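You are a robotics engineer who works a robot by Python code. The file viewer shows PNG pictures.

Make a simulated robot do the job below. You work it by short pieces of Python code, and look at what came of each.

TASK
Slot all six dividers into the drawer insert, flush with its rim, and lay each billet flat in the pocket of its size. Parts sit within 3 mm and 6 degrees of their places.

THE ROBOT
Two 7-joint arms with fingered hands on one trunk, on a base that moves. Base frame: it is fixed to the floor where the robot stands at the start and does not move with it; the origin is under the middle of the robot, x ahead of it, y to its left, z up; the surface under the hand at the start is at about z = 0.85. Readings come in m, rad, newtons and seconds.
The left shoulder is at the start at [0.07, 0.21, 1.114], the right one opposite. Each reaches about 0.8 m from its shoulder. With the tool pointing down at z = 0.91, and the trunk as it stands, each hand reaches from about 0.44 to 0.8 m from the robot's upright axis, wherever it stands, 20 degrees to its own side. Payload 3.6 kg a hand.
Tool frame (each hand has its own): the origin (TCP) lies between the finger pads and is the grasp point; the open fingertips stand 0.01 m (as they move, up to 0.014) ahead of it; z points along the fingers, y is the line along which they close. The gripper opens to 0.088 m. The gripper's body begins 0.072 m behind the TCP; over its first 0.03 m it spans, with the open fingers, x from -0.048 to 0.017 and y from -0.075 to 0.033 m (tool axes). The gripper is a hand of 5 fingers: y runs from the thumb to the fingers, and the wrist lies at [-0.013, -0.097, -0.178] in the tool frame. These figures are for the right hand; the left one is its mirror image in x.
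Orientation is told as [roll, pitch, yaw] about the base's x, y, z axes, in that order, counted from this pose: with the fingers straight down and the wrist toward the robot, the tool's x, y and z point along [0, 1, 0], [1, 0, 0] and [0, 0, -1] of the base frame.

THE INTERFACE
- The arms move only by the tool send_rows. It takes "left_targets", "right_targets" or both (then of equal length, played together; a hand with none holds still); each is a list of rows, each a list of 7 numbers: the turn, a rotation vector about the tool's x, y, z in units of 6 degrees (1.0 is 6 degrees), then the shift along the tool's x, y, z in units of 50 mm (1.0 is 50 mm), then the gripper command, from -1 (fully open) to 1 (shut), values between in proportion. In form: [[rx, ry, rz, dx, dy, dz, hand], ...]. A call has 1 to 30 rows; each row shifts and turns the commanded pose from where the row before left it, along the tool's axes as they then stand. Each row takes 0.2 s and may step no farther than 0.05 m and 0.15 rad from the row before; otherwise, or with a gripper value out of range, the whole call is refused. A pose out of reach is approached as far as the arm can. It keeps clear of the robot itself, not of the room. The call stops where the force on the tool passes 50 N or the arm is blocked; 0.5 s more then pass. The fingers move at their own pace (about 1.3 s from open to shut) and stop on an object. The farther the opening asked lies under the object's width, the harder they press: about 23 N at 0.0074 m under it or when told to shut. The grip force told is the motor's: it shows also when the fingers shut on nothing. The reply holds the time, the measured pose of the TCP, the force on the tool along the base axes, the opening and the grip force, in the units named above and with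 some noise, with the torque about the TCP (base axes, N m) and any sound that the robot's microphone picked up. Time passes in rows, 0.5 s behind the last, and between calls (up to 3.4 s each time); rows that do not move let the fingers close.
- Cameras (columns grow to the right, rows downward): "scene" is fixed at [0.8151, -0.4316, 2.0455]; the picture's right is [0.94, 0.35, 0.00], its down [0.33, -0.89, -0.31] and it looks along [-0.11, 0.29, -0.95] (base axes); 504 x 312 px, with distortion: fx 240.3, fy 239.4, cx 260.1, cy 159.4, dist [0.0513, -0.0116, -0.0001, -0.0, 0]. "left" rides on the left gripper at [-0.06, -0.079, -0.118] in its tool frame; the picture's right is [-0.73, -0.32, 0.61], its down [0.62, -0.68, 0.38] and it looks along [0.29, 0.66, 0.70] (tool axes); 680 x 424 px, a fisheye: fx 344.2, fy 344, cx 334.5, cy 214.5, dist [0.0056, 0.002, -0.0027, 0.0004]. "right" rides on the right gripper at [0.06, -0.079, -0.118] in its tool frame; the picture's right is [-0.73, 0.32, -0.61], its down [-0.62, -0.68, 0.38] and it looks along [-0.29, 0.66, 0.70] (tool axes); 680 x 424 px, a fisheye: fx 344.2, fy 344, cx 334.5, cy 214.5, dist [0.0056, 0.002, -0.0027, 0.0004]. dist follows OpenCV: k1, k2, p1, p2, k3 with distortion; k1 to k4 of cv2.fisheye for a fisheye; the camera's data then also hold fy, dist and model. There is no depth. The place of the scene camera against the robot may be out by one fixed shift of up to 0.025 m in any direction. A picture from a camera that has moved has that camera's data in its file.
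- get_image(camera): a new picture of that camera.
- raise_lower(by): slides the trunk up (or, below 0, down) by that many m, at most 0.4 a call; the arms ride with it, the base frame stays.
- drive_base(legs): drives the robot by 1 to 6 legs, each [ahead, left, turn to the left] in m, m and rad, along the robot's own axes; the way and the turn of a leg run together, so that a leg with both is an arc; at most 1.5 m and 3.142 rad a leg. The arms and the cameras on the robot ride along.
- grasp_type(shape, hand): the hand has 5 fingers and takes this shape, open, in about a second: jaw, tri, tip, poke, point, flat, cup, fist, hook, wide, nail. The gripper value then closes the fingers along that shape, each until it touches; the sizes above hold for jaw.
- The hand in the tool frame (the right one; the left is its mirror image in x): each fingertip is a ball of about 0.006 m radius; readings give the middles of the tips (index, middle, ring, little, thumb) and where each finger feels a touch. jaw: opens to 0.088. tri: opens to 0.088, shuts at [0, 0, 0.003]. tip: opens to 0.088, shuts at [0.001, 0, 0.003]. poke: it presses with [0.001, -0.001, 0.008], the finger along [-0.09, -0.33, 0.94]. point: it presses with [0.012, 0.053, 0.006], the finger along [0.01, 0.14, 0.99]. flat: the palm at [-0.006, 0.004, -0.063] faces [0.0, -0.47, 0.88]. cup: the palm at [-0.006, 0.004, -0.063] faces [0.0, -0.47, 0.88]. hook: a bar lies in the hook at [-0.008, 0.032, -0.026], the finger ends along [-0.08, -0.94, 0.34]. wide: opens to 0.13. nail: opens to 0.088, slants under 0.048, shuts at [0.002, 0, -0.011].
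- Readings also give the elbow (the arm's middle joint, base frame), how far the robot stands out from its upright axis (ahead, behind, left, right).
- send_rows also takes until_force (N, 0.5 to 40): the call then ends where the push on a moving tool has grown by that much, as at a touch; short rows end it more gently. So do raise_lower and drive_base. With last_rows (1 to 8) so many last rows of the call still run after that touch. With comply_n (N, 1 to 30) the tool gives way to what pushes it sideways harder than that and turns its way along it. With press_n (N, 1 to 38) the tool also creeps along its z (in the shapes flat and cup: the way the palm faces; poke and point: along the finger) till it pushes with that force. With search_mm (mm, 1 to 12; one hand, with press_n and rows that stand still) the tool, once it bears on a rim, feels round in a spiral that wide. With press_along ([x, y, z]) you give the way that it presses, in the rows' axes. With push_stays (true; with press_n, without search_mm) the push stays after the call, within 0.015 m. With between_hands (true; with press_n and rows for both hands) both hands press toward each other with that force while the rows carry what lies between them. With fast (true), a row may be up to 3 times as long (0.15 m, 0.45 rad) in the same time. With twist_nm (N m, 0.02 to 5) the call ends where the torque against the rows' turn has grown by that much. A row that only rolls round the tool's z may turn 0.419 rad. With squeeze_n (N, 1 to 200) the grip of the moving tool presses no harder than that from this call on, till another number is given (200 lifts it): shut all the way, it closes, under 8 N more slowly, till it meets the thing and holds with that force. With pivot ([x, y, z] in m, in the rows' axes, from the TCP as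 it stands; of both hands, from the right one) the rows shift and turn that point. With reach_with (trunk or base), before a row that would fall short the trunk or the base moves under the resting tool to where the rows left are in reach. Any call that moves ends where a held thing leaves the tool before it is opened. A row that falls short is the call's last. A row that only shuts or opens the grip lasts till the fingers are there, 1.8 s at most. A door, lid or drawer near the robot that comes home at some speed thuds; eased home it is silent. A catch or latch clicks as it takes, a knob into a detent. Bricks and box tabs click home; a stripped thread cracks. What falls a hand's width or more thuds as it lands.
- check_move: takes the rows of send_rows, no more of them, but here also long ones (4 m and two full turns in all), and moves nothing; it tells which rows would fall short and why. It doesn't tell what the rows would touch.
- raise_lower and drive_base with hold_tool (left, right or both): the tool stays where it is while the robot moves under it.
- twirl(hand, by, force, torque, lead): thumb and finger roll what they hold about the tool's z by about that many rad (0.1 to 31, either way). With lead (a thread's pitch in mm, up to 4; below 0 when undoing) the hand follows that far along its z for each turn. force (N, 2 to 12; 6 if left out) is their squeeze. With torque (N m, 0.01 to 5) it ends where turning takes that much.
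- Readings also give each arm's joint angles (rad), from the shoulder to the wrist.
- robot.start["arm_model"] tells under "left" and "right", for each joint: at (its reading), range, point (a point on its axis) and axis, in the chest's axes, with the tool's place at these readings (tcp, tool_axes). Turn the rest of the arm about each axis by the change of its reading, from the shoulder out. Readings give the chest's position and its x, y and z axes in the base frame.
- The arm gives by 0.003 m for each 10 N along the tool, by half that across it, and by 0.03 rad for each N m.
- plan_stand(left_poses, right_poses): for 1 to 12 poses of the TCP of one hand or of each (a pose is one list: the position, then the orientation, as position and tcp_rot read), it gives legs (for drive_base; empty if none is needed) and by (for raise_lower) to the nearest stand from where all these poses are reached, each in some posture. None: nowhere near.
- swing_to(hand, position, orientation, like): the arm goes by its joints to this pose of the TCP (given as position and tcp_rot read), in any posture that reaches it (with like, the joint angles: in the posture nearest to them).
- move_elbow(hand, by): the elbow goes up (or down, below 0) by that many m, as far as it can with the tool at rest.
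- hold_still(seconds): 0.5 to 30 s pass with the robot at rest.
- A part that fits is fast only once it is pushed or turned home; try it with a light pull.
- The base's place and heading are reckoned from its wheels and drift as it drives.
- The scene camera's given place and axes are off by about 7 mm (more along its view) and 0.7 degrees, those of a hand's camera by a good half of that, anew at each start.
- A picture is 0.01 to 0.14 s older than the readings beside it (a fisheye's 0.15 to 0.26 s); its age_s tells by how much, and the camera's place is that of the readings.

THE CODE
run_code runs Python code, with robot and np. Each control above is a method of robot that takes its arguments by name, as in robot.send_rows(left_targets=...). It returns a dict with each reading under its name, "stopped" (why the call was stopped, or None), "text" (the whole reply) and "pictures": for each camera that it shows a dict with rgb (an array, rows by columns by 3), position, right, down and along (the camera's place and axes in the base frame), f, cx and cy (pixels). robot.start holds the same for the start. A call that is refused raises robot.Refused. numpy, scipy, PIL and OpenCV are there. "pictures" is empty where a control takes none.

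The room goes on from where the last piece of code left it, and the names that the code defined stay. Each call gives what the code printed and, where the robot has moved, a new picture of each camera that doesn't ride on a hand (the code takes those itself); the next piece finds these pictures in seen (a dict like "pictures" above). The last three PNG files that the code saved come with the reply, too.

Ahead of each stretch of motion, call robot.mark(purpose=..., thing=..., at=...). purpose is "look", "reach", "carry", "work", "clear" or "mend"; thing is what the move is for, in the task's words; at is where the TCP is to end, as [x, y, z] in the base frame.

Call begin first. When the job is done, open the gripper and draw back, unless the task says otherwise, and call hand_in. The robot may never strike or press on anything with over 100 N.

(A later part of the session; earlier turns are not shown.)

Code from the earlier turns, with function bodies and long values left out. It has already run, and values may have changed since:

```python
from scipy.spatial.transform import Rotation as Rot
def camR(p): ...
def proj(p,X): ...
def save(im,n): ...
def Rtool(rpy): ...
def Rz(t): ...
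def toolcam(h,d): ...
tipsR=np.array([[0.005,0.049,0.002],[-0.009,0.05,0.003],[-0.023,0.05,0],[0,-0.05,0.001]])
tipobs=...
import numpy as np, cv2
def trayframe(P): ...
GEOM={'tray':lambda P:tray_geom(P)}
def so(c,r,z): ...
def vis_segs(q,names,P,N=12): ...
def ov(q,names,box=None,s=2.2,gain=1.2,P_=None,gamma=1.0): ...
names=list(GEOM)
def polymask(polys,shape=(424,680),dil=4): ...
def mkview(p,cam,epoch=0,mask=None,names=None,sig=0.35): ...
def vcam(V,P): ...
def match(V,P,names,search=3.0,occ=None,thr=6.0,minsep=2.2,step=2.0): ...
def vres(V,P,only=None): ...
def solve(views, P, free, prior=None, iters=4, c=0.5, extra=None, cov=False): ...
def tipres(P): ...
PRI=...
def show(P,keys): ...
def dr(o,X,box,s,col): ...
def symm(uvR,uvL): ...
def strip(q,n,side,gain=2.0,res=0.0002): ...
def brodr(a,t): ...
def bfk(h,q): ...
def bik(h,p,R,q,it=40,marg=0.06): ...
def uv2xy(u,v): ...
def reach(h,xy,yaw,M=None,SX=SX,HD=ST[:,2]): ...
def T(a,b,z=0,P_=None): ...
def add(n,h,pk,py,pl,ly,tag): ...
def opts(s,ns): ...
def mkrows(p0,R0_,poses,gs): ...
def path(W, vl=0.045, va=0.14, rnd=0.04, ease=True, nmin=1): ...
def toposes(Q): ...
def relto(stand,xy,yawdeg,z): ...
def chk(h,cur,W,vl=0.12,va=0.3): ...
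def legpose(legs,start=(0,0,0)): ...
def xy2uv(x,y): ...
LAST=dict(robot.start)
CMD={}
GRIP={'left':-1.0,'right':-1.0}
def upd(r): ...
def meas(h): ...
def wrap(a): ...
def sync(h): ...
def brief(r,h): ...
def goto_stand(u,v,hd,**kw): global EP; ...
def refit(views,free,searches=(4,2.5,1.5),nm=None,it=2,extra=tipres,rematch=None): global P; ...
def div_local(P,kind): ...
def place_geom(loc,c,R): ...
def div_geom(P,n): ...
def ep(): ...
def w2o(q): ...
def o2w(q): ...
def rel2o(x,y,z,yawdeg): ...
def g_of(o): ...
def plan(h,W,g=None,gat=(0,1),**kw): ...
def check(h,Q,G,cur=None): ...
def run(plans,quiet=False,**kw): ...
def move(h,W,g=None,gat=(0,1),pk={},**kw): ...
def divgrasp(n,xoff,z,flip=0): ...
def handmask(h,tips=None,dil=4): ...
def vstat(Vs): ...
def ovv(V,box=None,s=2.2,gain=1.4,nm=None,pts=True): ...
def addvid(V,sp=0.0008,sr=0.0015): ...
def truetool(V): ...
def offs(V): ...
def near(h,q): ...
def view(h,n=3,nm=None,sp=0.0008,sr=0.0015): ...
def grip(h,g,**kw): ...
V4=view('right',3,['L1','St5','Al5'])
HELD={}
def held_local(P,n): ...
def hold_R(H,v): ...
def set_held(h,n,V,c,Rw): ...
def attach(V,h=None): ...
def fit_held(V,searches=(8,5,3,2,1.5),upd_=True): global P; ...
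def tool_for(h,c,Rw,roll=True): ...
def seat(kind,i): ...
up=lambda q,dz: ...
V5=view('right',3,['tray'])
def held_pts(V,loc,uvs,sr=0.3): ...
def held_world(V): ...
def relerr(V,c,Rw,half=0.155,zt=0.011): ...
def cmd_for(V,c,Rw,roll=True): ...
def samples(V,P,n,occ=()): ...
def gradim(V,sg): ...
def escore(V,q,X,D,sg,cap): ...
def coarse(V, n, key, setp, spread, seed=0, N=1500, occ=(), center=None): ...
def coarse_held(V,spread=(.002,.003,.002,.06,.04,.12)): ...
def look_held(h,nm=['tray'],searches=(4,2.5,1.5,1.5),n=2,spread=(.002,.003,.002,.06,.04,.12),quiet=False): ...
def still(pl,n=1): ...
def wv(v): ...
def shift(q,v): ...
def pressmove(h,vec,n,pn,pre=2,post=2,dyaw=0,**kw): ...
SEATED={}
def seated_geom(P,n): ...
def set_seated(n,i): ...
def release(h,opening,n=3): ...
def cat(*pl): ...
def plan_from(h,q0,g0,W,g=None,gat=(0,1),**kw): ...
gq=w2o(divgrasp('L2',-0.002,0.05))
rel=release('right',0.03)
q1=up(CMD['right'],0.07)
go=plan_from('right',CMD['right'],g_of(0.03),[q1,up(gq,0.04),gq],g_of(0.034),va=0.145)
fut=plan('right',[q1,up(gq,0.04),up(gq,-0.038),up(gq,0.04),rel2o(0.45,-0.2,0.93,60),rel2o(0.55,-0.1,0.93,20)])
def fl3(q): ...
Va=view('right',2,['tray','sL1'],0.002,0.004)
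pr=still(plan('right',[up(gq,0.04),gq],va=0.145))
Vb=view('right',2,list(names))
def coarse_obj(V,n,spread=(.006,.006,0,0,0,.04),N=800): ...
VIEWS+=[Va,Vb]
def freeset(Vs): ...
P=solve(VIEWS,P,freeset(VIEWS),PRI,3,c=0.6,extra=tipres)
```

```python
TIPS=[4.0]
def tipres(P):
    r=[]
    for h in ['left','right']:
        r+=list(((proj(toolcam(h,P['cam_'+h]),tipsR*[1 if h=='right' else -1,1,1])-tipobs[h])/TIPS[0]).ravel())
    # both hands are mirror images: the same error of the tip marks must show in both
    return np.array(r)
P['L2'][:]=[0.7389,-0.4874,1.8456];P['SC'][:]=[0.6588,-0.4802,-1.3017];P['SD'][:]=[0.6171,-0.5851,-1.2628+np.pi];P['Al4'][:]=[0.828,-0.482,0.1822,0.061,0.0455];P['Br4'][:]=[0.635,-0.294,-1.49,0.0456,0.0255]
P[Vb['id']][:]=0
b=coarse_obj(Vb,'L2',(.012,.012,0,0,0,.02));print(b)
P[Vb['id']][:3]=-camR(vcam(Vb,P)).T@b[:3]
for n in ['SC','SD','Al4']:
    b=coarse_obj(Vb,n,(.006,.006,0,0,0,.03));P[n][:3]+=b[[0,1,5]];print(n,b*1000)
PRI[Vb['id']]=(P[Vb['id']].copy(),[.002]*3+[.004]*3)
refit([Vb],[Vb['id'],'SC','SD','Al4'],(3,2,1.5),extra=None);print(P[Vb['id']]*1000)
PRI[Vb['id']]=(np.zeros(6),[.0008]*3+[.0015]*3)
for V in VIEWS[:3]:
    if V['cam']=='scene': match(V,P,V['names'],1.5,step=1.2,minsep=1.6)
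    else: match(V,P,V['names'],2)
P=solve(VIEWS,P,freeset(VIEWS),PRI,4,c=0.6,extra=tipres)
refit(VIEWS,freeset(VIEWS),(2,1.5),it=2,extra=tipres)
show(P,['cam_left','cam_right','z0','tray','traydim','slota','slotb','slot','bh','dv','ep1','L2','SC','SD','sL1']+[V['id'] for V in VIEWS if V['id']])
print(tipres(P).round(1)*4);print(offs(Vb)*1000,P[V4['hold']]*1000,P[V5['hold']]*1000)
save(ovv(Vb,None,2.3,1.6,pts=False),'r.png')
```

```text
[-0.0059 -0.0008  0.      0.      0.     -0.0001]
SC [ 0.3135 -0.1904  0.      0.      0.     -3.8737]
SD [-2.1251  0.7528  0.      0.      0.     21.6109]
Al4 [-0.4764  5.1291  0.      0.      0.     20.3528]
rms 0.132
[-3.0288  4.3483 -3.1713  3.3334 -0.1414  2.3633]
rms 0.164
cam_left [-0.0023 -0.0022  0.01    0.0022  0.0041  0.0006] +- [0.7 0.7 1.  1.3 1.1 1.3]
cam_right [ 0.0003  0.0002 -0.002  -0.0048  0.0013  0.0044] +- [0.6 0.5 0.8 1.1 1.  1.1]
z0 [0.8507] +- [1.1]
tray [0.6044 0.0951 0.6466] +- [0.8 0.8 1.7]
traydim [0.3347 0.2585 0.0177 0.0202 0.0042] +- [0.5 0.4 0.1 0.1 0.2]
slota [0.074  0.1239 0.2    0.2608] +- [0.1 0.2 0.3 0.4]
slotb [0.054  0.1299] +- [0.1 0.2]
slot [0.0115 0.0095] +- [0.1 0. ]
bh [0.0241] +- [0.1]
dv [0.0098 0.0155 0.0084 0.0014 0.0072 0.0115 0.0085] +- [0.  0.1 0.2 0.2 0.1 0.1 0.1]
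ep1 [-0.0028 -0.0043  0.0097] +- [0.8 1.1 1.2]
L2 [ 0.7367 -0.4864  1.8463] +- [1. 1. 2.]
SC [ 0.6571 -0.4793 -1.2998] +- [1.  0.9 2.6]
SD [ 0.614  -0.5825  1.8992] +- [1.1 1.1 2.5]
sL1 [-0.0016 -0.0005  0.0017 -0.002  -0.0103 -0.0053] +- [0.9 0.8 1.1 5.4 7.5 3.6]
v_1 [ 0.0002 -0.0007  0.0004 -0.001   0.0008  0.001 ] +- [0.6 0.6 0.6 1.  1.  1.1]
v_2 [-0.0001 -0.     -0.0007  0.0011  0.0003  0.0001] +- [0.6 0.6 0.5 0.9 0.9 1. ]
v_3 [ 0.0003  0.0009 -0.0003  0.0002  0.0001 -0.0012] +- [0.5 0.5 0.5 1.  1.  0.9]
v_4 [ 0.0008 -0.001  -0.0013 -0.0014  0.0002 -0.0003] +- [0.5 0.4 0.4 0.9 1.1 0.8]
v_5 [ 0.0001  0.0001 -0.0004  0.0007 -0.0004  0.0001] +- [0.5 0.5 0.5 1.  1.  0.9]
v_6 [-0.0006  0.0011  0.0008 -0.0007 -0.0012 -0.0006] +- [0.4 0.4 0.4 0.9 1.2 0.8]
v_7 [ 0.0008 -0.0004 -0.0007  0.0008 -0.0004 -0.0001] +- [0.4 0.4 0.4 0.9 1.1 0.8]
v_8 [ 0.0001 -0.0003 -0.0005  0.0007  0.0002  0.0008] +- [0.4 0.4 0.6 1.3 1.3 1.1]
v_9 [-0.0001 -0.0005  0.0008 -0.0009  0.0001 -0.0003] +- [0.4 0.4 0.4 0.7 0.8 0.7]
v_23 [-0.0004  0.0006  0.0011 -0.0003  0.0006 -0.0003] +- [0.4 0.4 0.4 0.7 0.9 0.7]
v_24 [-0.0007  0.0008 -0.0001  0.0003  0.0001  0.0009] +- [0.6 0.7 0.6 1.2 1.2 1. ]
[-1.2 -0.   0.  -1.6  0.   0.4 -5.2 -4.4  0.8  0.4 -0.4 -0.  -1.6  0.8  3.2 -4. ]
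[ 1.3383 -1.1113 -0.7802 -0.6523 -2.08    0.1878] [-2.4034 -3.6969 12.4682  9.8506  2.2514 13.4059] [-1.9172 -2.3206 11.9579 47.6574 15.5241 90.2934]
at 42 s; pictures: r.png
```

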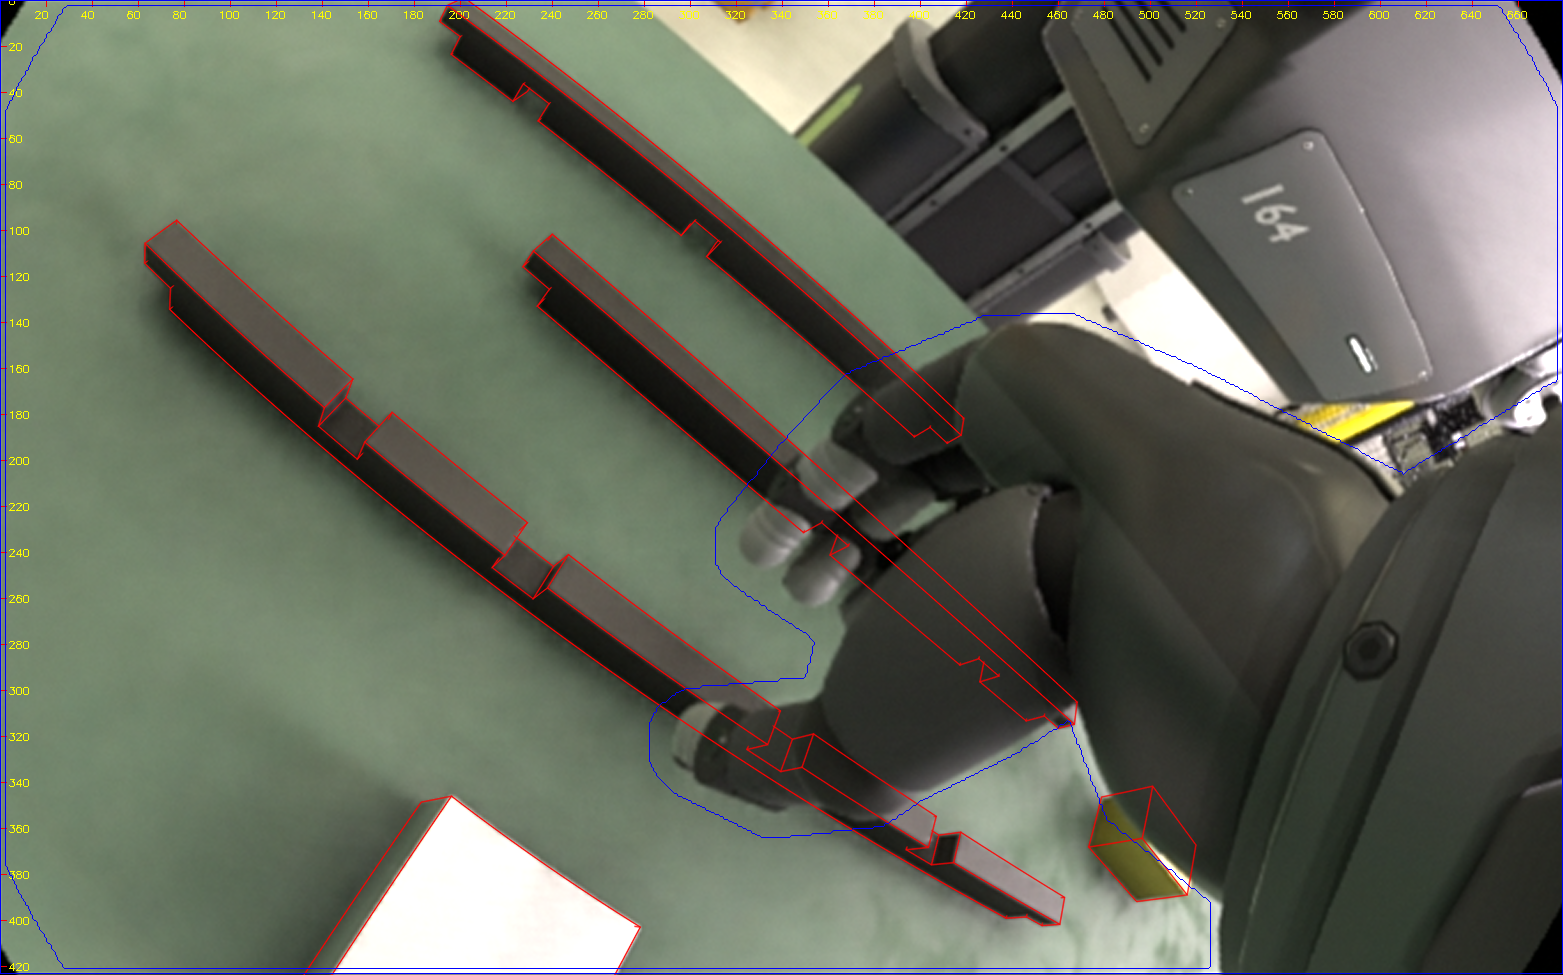

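```python
print({n:len(m) for n,m in Va['m'].items()})
d=offs(Vb);tg=near('right',w2o(divgrasp('L2',-0.002,0.0112)-d));print(tg,CMD['right'])
pr=still(plan('right',[tg+[0,0,0.02,0,0,0],tg],vl=0.02,rnd=0.01));r=run({'right':pr})
Vc=view('right',2,['L2','SC','SD','Al4'],0.002,0.004);refit([Vc],[Vc['id']],(4,2,1.5),extra=None)
def intool(V,c): tt=truetool(V);return Rtool(tt[3:]).T@(np.asarray(c)-tt[:3])
print('in tool',intool(Vc,np.r_[P['L2'][:2],P['z0'][0]])*1000,offs(Vc)*1000)
```

```text
{'tray': 832, 'sL1': 431}
[ 0.734  -0.4901  0.8627  0.0007  0.0021  3.4072] [ 0.7372 -0.4907  0.8986  0.      0.      3.4071]
t=43.1 stop: None | pos [0.7345, -0.4901, 0.8607] rot [0.0, -0.002, -2.876] F [-0.1, 0.0, 0.8] M [0.0, 0.05, -0.01] open 0.0332 grip 0.1
    right joints allow a turn about the tool's z of : [1.396, -1.92]
    meas-cmd mm/mrad [ 0.5  0.  -2.  -0.7 -4.1 -0. ]
rms 0.158
in tool [-0.8797 -0.6432 11.2553] [ 0.4495 -0.1967 -0.7227 -0.481  -5.3025  0.6664]
at 43 s; pictures: scene
```

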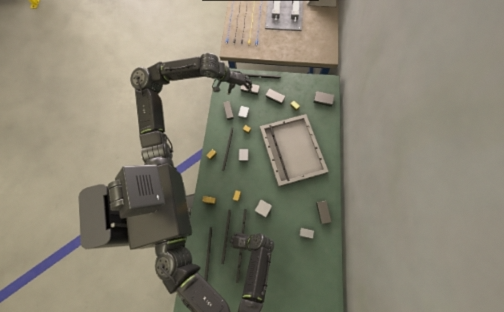

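```python
r=grip('right',1.0,squeeze_n=10);print(r['right_fingertips'])
set_held('right','L2',Vc,np.r_[P['L2'][:2],P['z0'][0]],Rz(P['L2'][2]))
Vd=look_held('right',['SC','SD','Al4']);HELD['right']['v']=P[Vd['hold']].copy()
sB=(0.22,-0.12,14)
c,Rw=seat('L',1);tw=tool_for('right',c+[0,0,0.06],Rw,False);rl=relto(sB,tw,np.degrees(tw[5]),tw[2]);print(rl)
carry=rel2o(rl[0],rl[1],rl[2],np.degrees(rl[5]));print(carry,CMD['right'])
q1=up(CMD['right'],0.065)
mid=(q1+carry)/2;mid[2]=q1[2]
pr=plan('right',[q1,carry],va=0.12,rnd=0.04);print(len(pr[0]),check('right',*pr))
bx,by,hd=LAST['robot x, y, heading']
for q in pr[0][::3]:
    Rt=Rtool(q[3:]);print([(Rz(-hd)@(q[:3]+Rt[:,0]*s-[bx,by,0])).round(3).tolist() for s in(-.16,.16)])
```

```text
t=44.8 stop: None | pos [0.7347, -0.4902, 0.8609] rot [0.0, -0.002, -2.876] F [-0.1, -0.3, 2.2] M [0.01, -0.02, 0.02] open 0.0013 grip 10.0
    left_mean force : [0.03, 0.11, -0.01]
    right_mean force : [0.09, -0.08, 0.45]
    right_touch : [[0.0057, 0.0012, 0.0036], [-0.0088, 0.0007, 0.0032], [-0.0238, 0.0006, -0.0003], None, [0.0007, -0.0089, 0.0033]]
    right joints allow a turn about the tool's z of : [1.396, -1.92]
    meas-cmd mm/mrad [ 0.7 -0.1 -1.8 -0.7 -4.1 -0. ]
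[[0.0051, 0.0048, 0.0042], [-0.009, 0.0059, 0.0032], [-0.0239, 0.0043, -0.0005], [-0.0359, 0.0023, -0.0101], [-0.0006, -0.0128, 0.0027]]
rms 0.124
held [-1.5 -4.5 10.7 12.9  1.2 16.2] true-cmd [ 0.3 -0.8 -1.2 -0.3 -3.7 -0.1]
[np.float64(0.5743440953088623), np.float64(-0.04085312555182429), np.float64(0.9262307084516246), 0, 0, np.float64(0.4185050089134199)]
[ 0.8565 -0.1808  0.9262  0.      0.      1.0515] [ 0.734  -0.4901  0.8627  0.0007  0.0021  3.4072]
23 every row is in reach
[[0.35, -0.068, 0.886], [0.235, -0.367, 0.886]]
[[0.427, -0.069, 0.927], [0.229, -0.321, 0.928]]
[[0.504, -0.084, 0.927], [0.234, -0.255, 0.927]]
[[0.566, -0.109, 0.927], [0.254, -0.179, 0.927]]
[[0.61, -0.138, 0.927], [0.292, -0.099, 0.927]]
[[0.635, -0.164, 0.927], [0.349, -0.021, 0.927]]
[[0.644, -0.182, 0.926], [0.422, 0.048, 0.926]]
[[0.64, -0.187, 0.926], [0.499, 0.1, 0.926]]
at 45 s; pictures: scene
```

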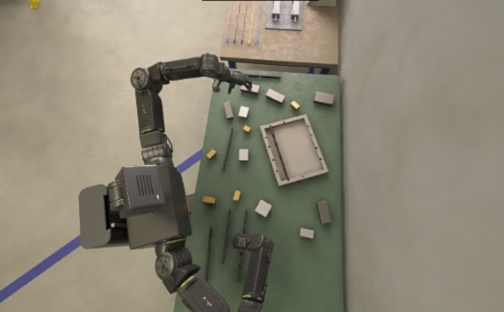

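```python
robot.mark(purpose='carry',thing='long divider',at=fl3(w2o(tool_for('right',c,Rw,False))))
r=run({'right':pr})
V=look_held('right',['St5','Al5','Al3']);HELD['right']['v']=P[V['hold']].copy()
r=goto_stand(*sB);brief(r,'right');print(r['robot x, y, heading'],r['chest position'])
VBL=view('left',3,list(n for n in names if n!='L2'));VBR=view('right',3,['tray','sL1']);attach(VBR);coarse_held(VBR)
save(ovv(VBL,None,2.2,1.2,pts=False),'l.png');save(ovv(VBR,None,2.2,1.3,pts=False),'r.png')
```

```text
t=50.2 stop: None | pos [0.8553, -0.1806, 0.9247] rot [-0.001, 0.002, 1.05] F [0.2, -0.7, 0.1] M [0.0, 0.04, 0.02] open 0.003 grip 9.9
    right_touch : [[0.0055, 0.0026, 0.0046], [-0.0084, 0.0012, 0.0034], [-0.0233, -0.0001, 0.0006], None, [0.0005, -0.0076, 0.0024]]
    right joints allow a turn about the tool's z of : [1.745, -1.571]
    meas-cmd mm/mrad [-1.2  0.2 -1.5 -1.   2.  -1.5]
rms 0.268
held [-0.7 -3.  10.7  6.5 25.4 81. ] true-cmd [-0.5  0.4 -2.8 -1.8  1.8  1.9]
t=52.9 stop: None | pos [0.8165, 0.0322, 0.9239] rot [-0.003, 0.003, 0.645] F [-0.1, 0.8, -1.1] M [-0.04, 0.0, -0.01] open 0.0038 grip 10.0
    right_touch : [[0.0046, 0.0017, 0.0043], [-0.0092, 0.0002, 0.0031], [-0.023, 0.0002, 0.0001], None, [-0.0016, -0.0078, 0.0027]]
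[0.2487, -0.0578, 0.224] [0.2526, -0.0525, 1.1116]
at 53 s; pictures: scene, l.png, r.png
```

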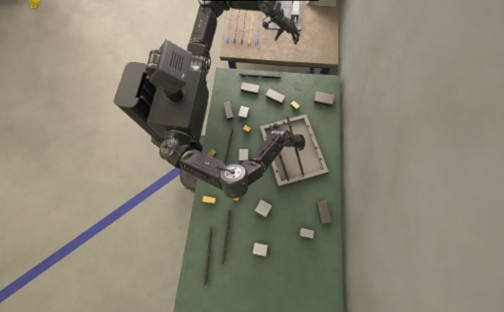

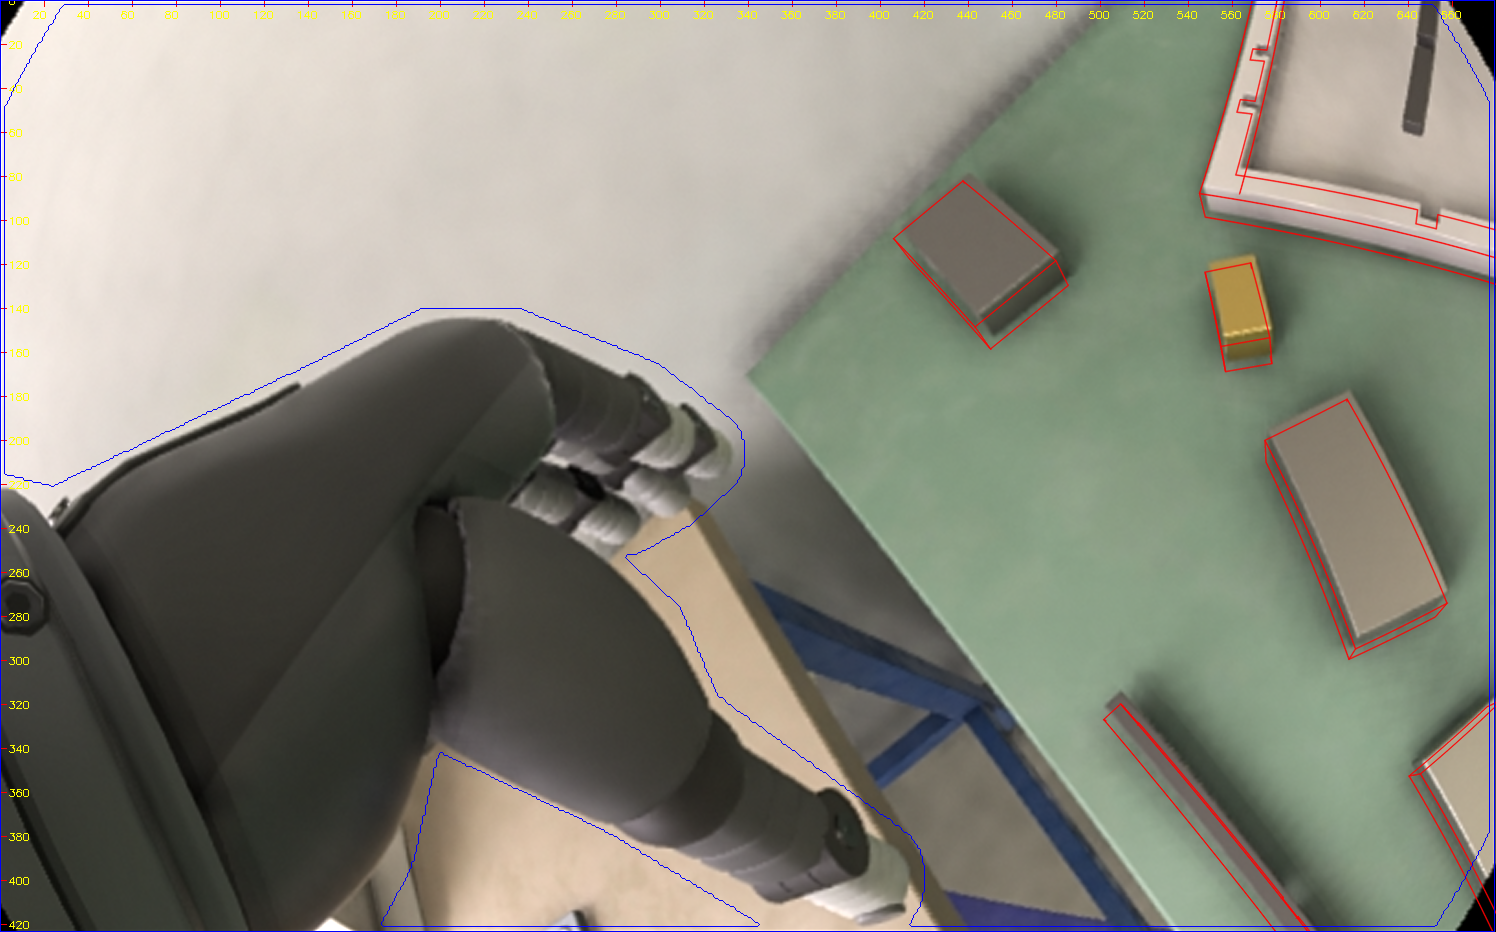

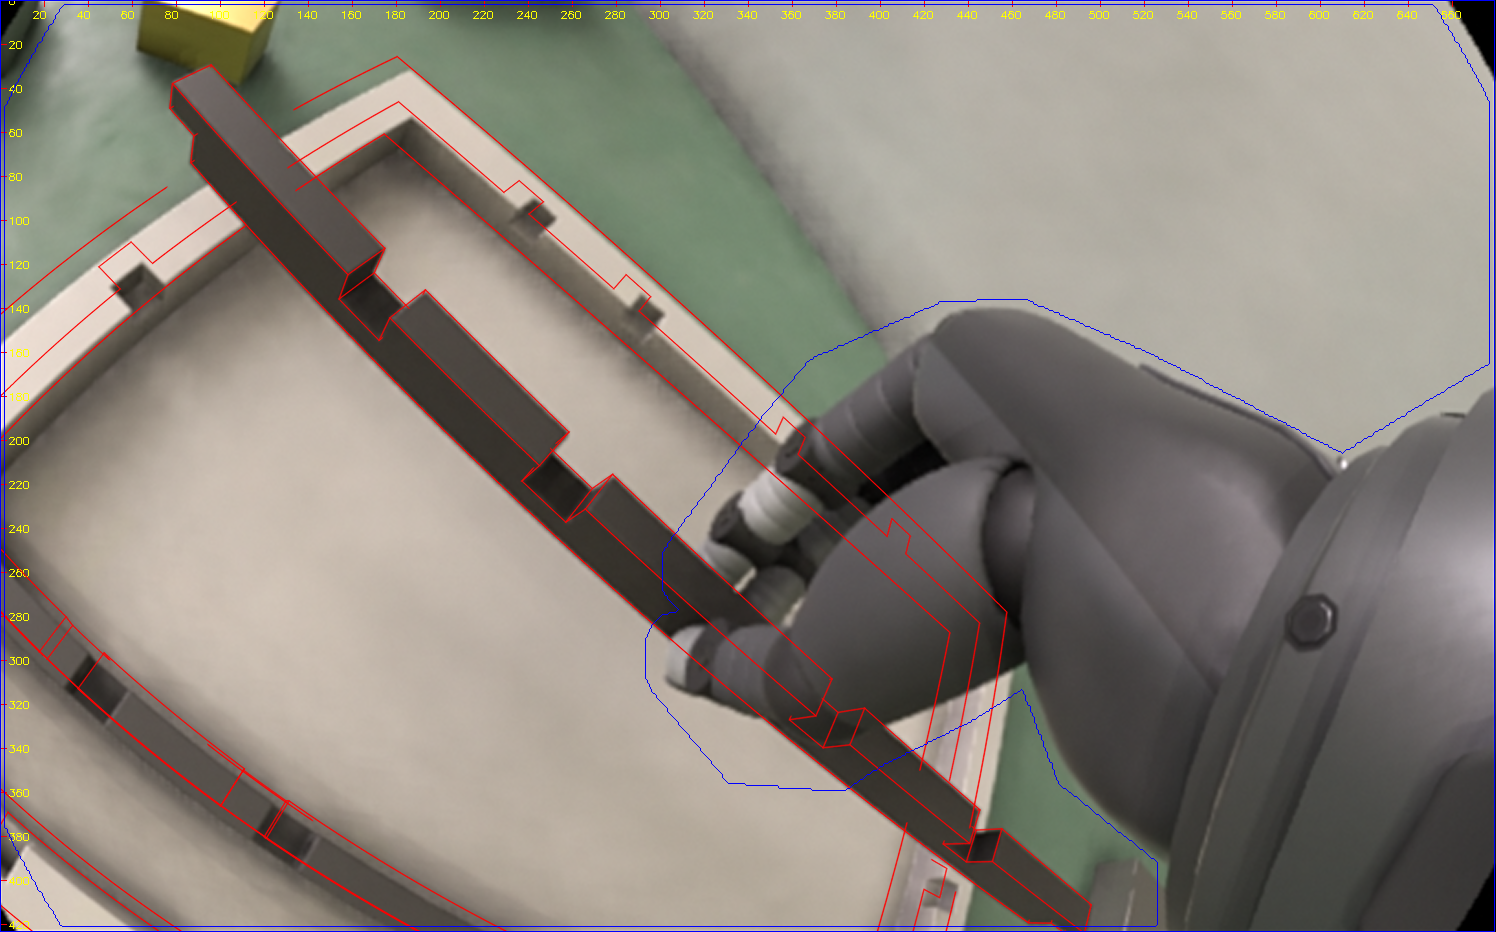

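```python
def seat(kind,i,P_=None):
    P_=P_ or P;o,R=trayframe(P_);La,Lb,w,hr,fl=P_['traydim'];z=hr-P_['dv'][1]
    if kind=='L': return o+R@[La/2,P_['slotb'][i],z],R
    return o+R@[P_['slota'][i],Lb/2,z],R@Rz(np.pi/2)
def seated_geom(P,n):
    kind,i,fl=SEATED[n];c,Rw=seat(kind,i,P);v=P['s'+n]
    return place_geom(div_local(P,kind),c+Rw@v[:3],Rw@Rot.from_rotvec(v[3:]).as_matrix())
P['sL1'][:]=[0,0,-0.0005,0,0,0]
def coarse_epoch(V,n='tray',spread=(.016,.016,0,0,0,.03),occ=()):
    c0=T(0.167,0.13) if n=='tray' else np.r_[P[n][:2],P['z0'][0]]
    b=coarse(V,n,None,None,spread,center=(c0,np.eye(3)),N=2500,occ=occ);k='ep%d'%V['epoch'];e=P[k]
    # world' = inverse(b) * world
    Ri=Rz(-b[5]);t=Ri@(np.r_[e[:2],0]-c0-b[:3])+c0;P[k]=np.array([t[0],t[1],e[2]-b[5]]);PRI[k]=(P[k].copy(),[.02,.02,.03]);print('epoch shift',b*1000)
coarse_epoch(VBR,occ=['held'])
refit([VBR,VBL],['ep2',VBR['id'],VBL['id'],VBR['hold']],(4,2.5,1.5),extra=None)
VIEWS+=[VBR,VBL]
refit(VIEWS,freeset(VIEWS),(2,1.5),it=2,extra=tipres,rematch=[VBR,VBL,Va])
show(P,['cam_left','cam_right','z0','tray','ep2','sL1','SA',VBR['hold'],VBR['id'],VBL['id']]);vstat([VBR,VBL])
c,Rw=seat('L',1);relerr(VBR,c,Rw)
```

```text
epoch shift [ 2.6387 -7.6433  0.      0.      0.     -6.098 ]
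rms 0.228
rms 0.162
cam_left [-0.0023 -0.0024  0.0094  0.0023  0.0038 -0.0001] +- [0.7 0.6 1.  1.2 1.  1.2]
cam_right [ 0.0003 -0.     -0.0022 -0.0046  0.0018  0.0049] +- [0.6 0.5 0.8 1.  0.9 1.1]
z0 [0.8511] +- [1.1]
tray [0.6043 0.0953 0.6467] +- [0.9 0.8 1.7]
ep2 [-0.0043 -0.0035  0.0177] +- [1.  1.3 1.5]
sL1 [ 0.      0.0003 -0.0002 -0.0132 -0.0001 -0.0009] +- [0.1 0.1 0.2 4.5 2.8 1.2]
SA [0.4878 0.3982 0.2853] +- [1.2 1.  2.7]
hv_29 [-0.0013 -0.0029  0.0103 -0.0183  0.0234  0.0883] +- [0.4 0.5 1.  4.9 1.4 1.7]
v_29 [-0.0009 -0.0004  0.0007 -0.0003  0.0002  0.0016] +- [0.6 0.6 0.5 1.  1.  1. ]
v_28 [ 0.0005 -0.0006 -0.0004 -0.0001  0.0009 -0.0019] +- [0.6 0.7 0.6 1.2 1.2 1.1]
right 2 {'tray': 0.13, 'sL1': 0.37, 'held': 0.16}
left 2 {'tray': 0.14, 'St1': 0.09, 'St2': 0.11, 'St3': 0.14, 'Br1': 0.13, 'SA': 0.29}
rel mm [ 1.42  2.26 57.82] rot mrad [ 17.   17.4 -71. ] ends [[2.01, 13.04, 60.59], [1.19, -8.9, 55.03]]
at 53 s; pictures: none, as the robot has not moved
```

```python
def trayn(): return ['tray']+[n for n in names if n[0]=='s']
def align(h,V,c,Rw,dz,vl=0.012,va=0.03,uf=None,dy=0,pitch=0,img=True,half=None):
    tg=cmd_for(V,c+[0,0,dz]+Rw[:,1]*dy,Rw@Rot.from_rotvec([0,pitch,0]).as_matrix())
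    r=run({h:still(plan(h,[tg],vl=vl,va=va),1)},**({'until_force':uf} if uf else {}))
    return after(h,c,Rw,img)
def after(h,c,Rw,img=True,spread=(.002,.003,.002,.08,.05,.1)):
    V=look_held(h,trayn(),spread=spread);HELD[h]['v']=P[V['hold']].copy();relerr(V,c,Rw,half=0.155 if HELD[h]['n'][0]=='L' else 0.116)
    if img: save(ovv(V,(0,0,560,424) if h=='right' else (120,0,680,424),2.6,1.4,pts=False),'r.png')
    return V
V=align('right',VBR,c,Rw,0.018)
```

```text
t=54.6 stop: None | pos [0.8159, 0.0315, 0.8844] rot [-0.02, 0.023, 0.718] F [0.2, -0.1, 0.5] M [0.0, -0.03, -0.02] open 0.0034 grip 10.0
    right_touch : [[0.0061, 0.0014, 0.0041], [-0.0086, 0.0008, 0.003], [-0.023, 0.0001, 0.0001], None, [-0.0003, -0.0079, 0.0035]]
    right joints allow a turn about the tool's z of : [1.745, -1.571]
    meas-cmd mm/mrad [ 2.2 -0.9  0.4 -0.5  2.2  2.2]
rms 0.192
held [ -0.9  -2.9  10.3 -20.2  29.3  73.7] true-cmd [ 1.2 -1.   0.2 -1.3 -0.3 -2.8]
rel mm [ 0.09 -0.97 18.02] rot mrad [ 0.1  7.8 10.4] ends [[0.19, -2.59, 19.23], [0.16, 0.65, 16.82]]
at 55 s; pictures: scene, r.png
```

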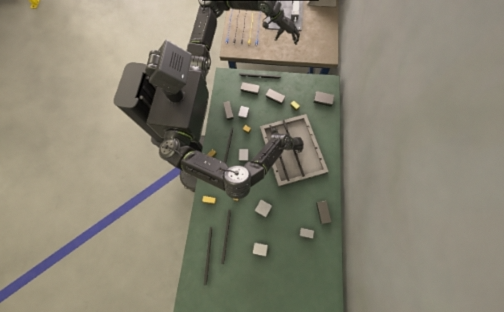

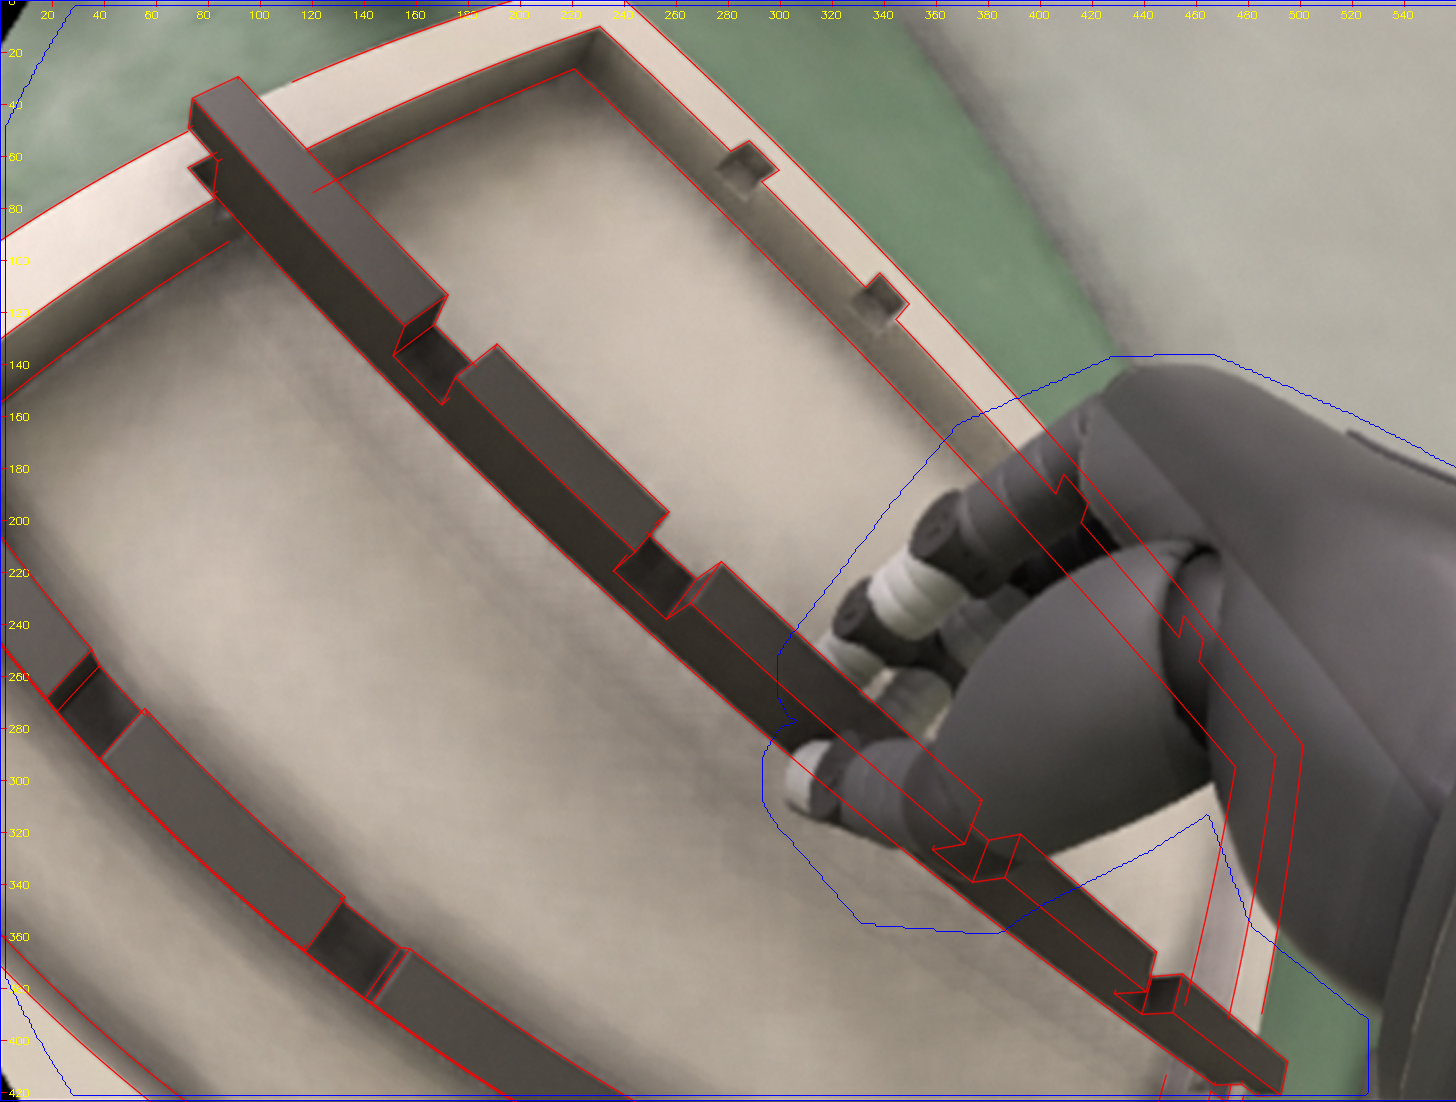

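```python
V=align('right',V,c,Rw,0.0088,vl=0.003,va=0.01,uf=4)
```

```text
t=55.9 stop: None | pos [0.8154, 0.0333, 0.8746] rot [-0.028, 0.021, 0.711] F [0.4, -0.2, -1.2] M [-0.01, 0.01, 0.0] open 0.0034 grip 10.4
    right_touch : [[0.0064, 0.0017, 0.0037], [-0.0084, 0.0009, 0.0035], [-0.0235, -0.0002, -0.0001], None, [-0.002, -0.0078, 0.0028]]
    right joints allow a turn about the tool's z of : [1.745, -0.349]
    meas-cmd mm/mrad [ 1.   0.2 -0.2 -0.8 -0.6  5.8]
rms 0.197
held [ -0.9  -3.   10.3 -19.   29.7  74.1] true-cmd [ 1.   0.2  1.1  0.5 -5.1  0.9]
rel mm [-1.06  0.61  9.65] rot mrad [3.4 2.5 3.3] ends [[-1.03, 0.06, 10.03], [-1.03, 1.08, 9.27]]
at 56 s; pictures: scene, r.png
```

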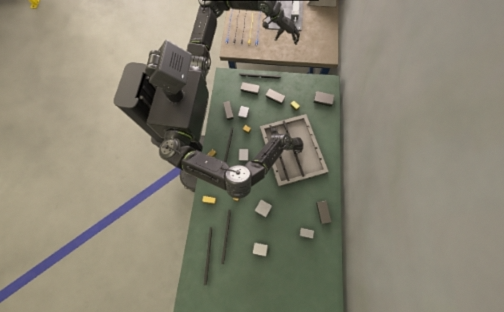

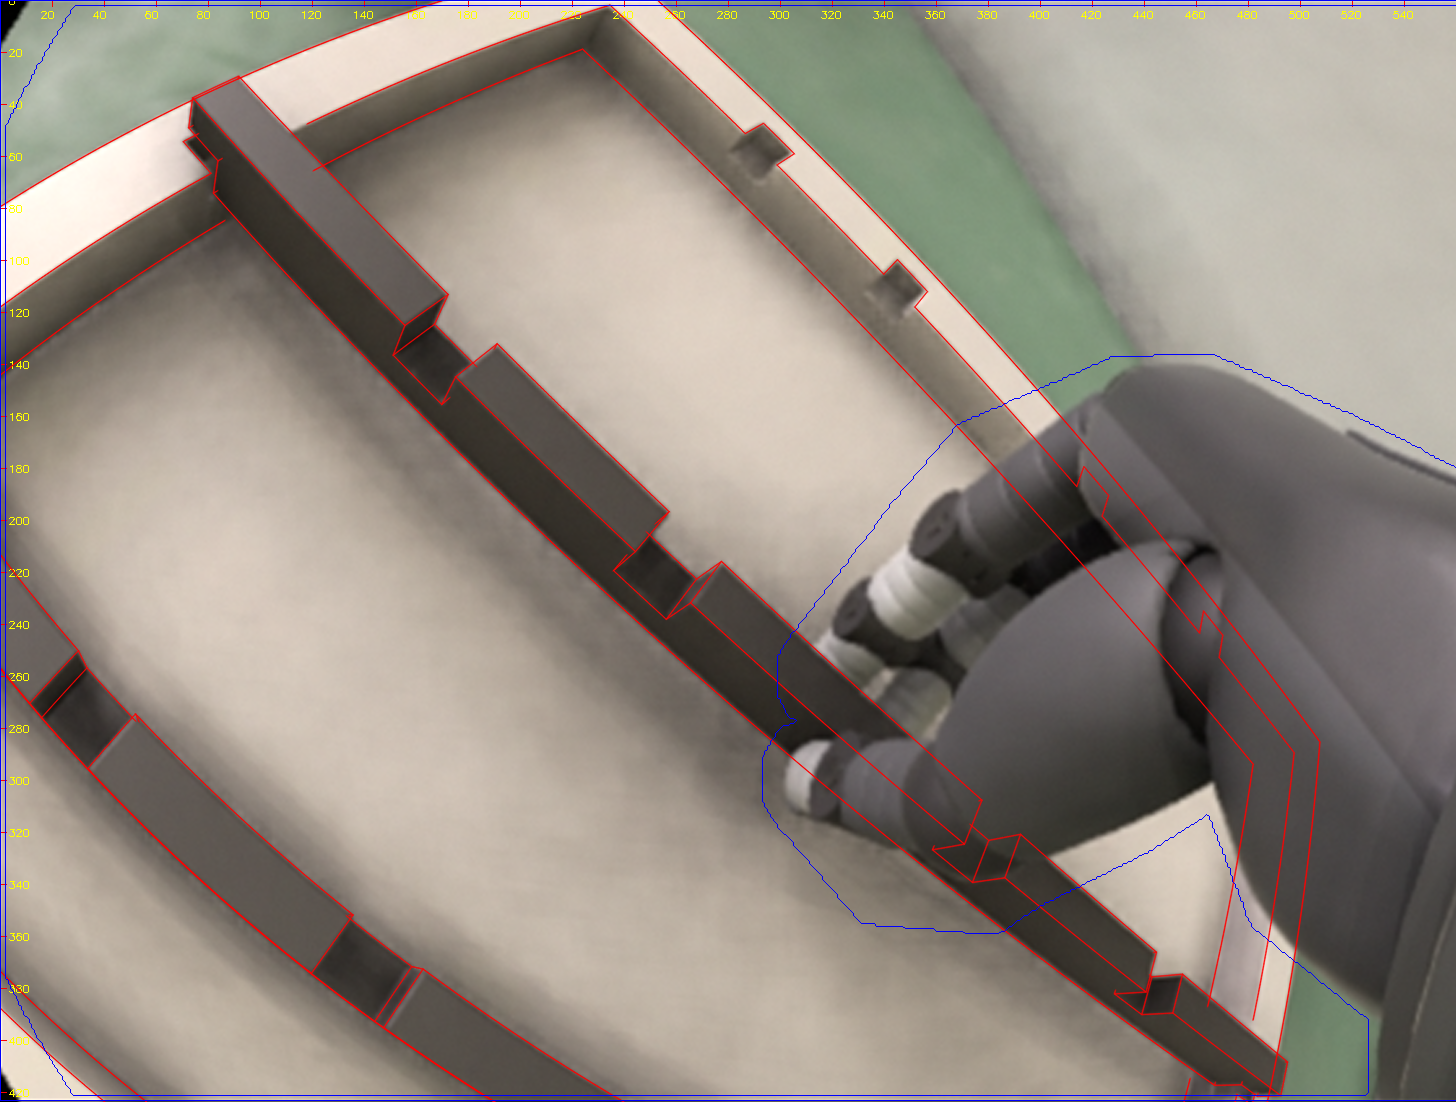

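```python
def descend(h,V,c,Rw,dz1,dz2,uf=3,step=0.0012):
    t1=cmd_for(V,c+[0,0,dz1],Rw);t2=up(t1,dz2-dz1)
    n=int(np.ceil((dz1-dz2)/step));Q=np.vstack([t1[None],np.linspace(t1,t2,n+1)[1:],t2[None]])
    return run({h:(Q,np.full(len(Q),GRIP[h]))},until_force=uf)
r=descend('right',V,c,Rw,0.009,-0.0006)
V=after('right',c,Rw)
```

```text
t=58.1 stop: None | pos [0.8145, 0.0309, 0.8661] rot [-0.031, 0.021, 0.703] F [0.2, 2.2, 1.3] M [0.03, 0.01, 0.03] open 0.0034 grip 9.6
    right_touch : [[0.0061, 0.0019, 0.0032], [-0.0087, 0.0009, 0.0032], [-0.0224, 0.0003, -0.0003], None, [-0.0011, -0.0082, 0.003]]
    right joints allow a turn about the tool's z of : [1.745, -0.349]
    meas-cmd mm/mrad [-0.  -1.   1.6 -1.6 -4.2  1.1]
rms 0.193
held [ -0.7  -3.   10.1 -18.4  31.1  70.9] true-cmd [ 1.6 -0.2  1.5 -3.3 -5.3 -3.9]
rel mm [0.48 0.13 0.09] rot mrad [-0.3 -2.3 -1.6] ends [[0.45, 0.38, -0.27], [0.45, -0.11, 0.45]]
at 58 s; pictures: scene, r.png
```

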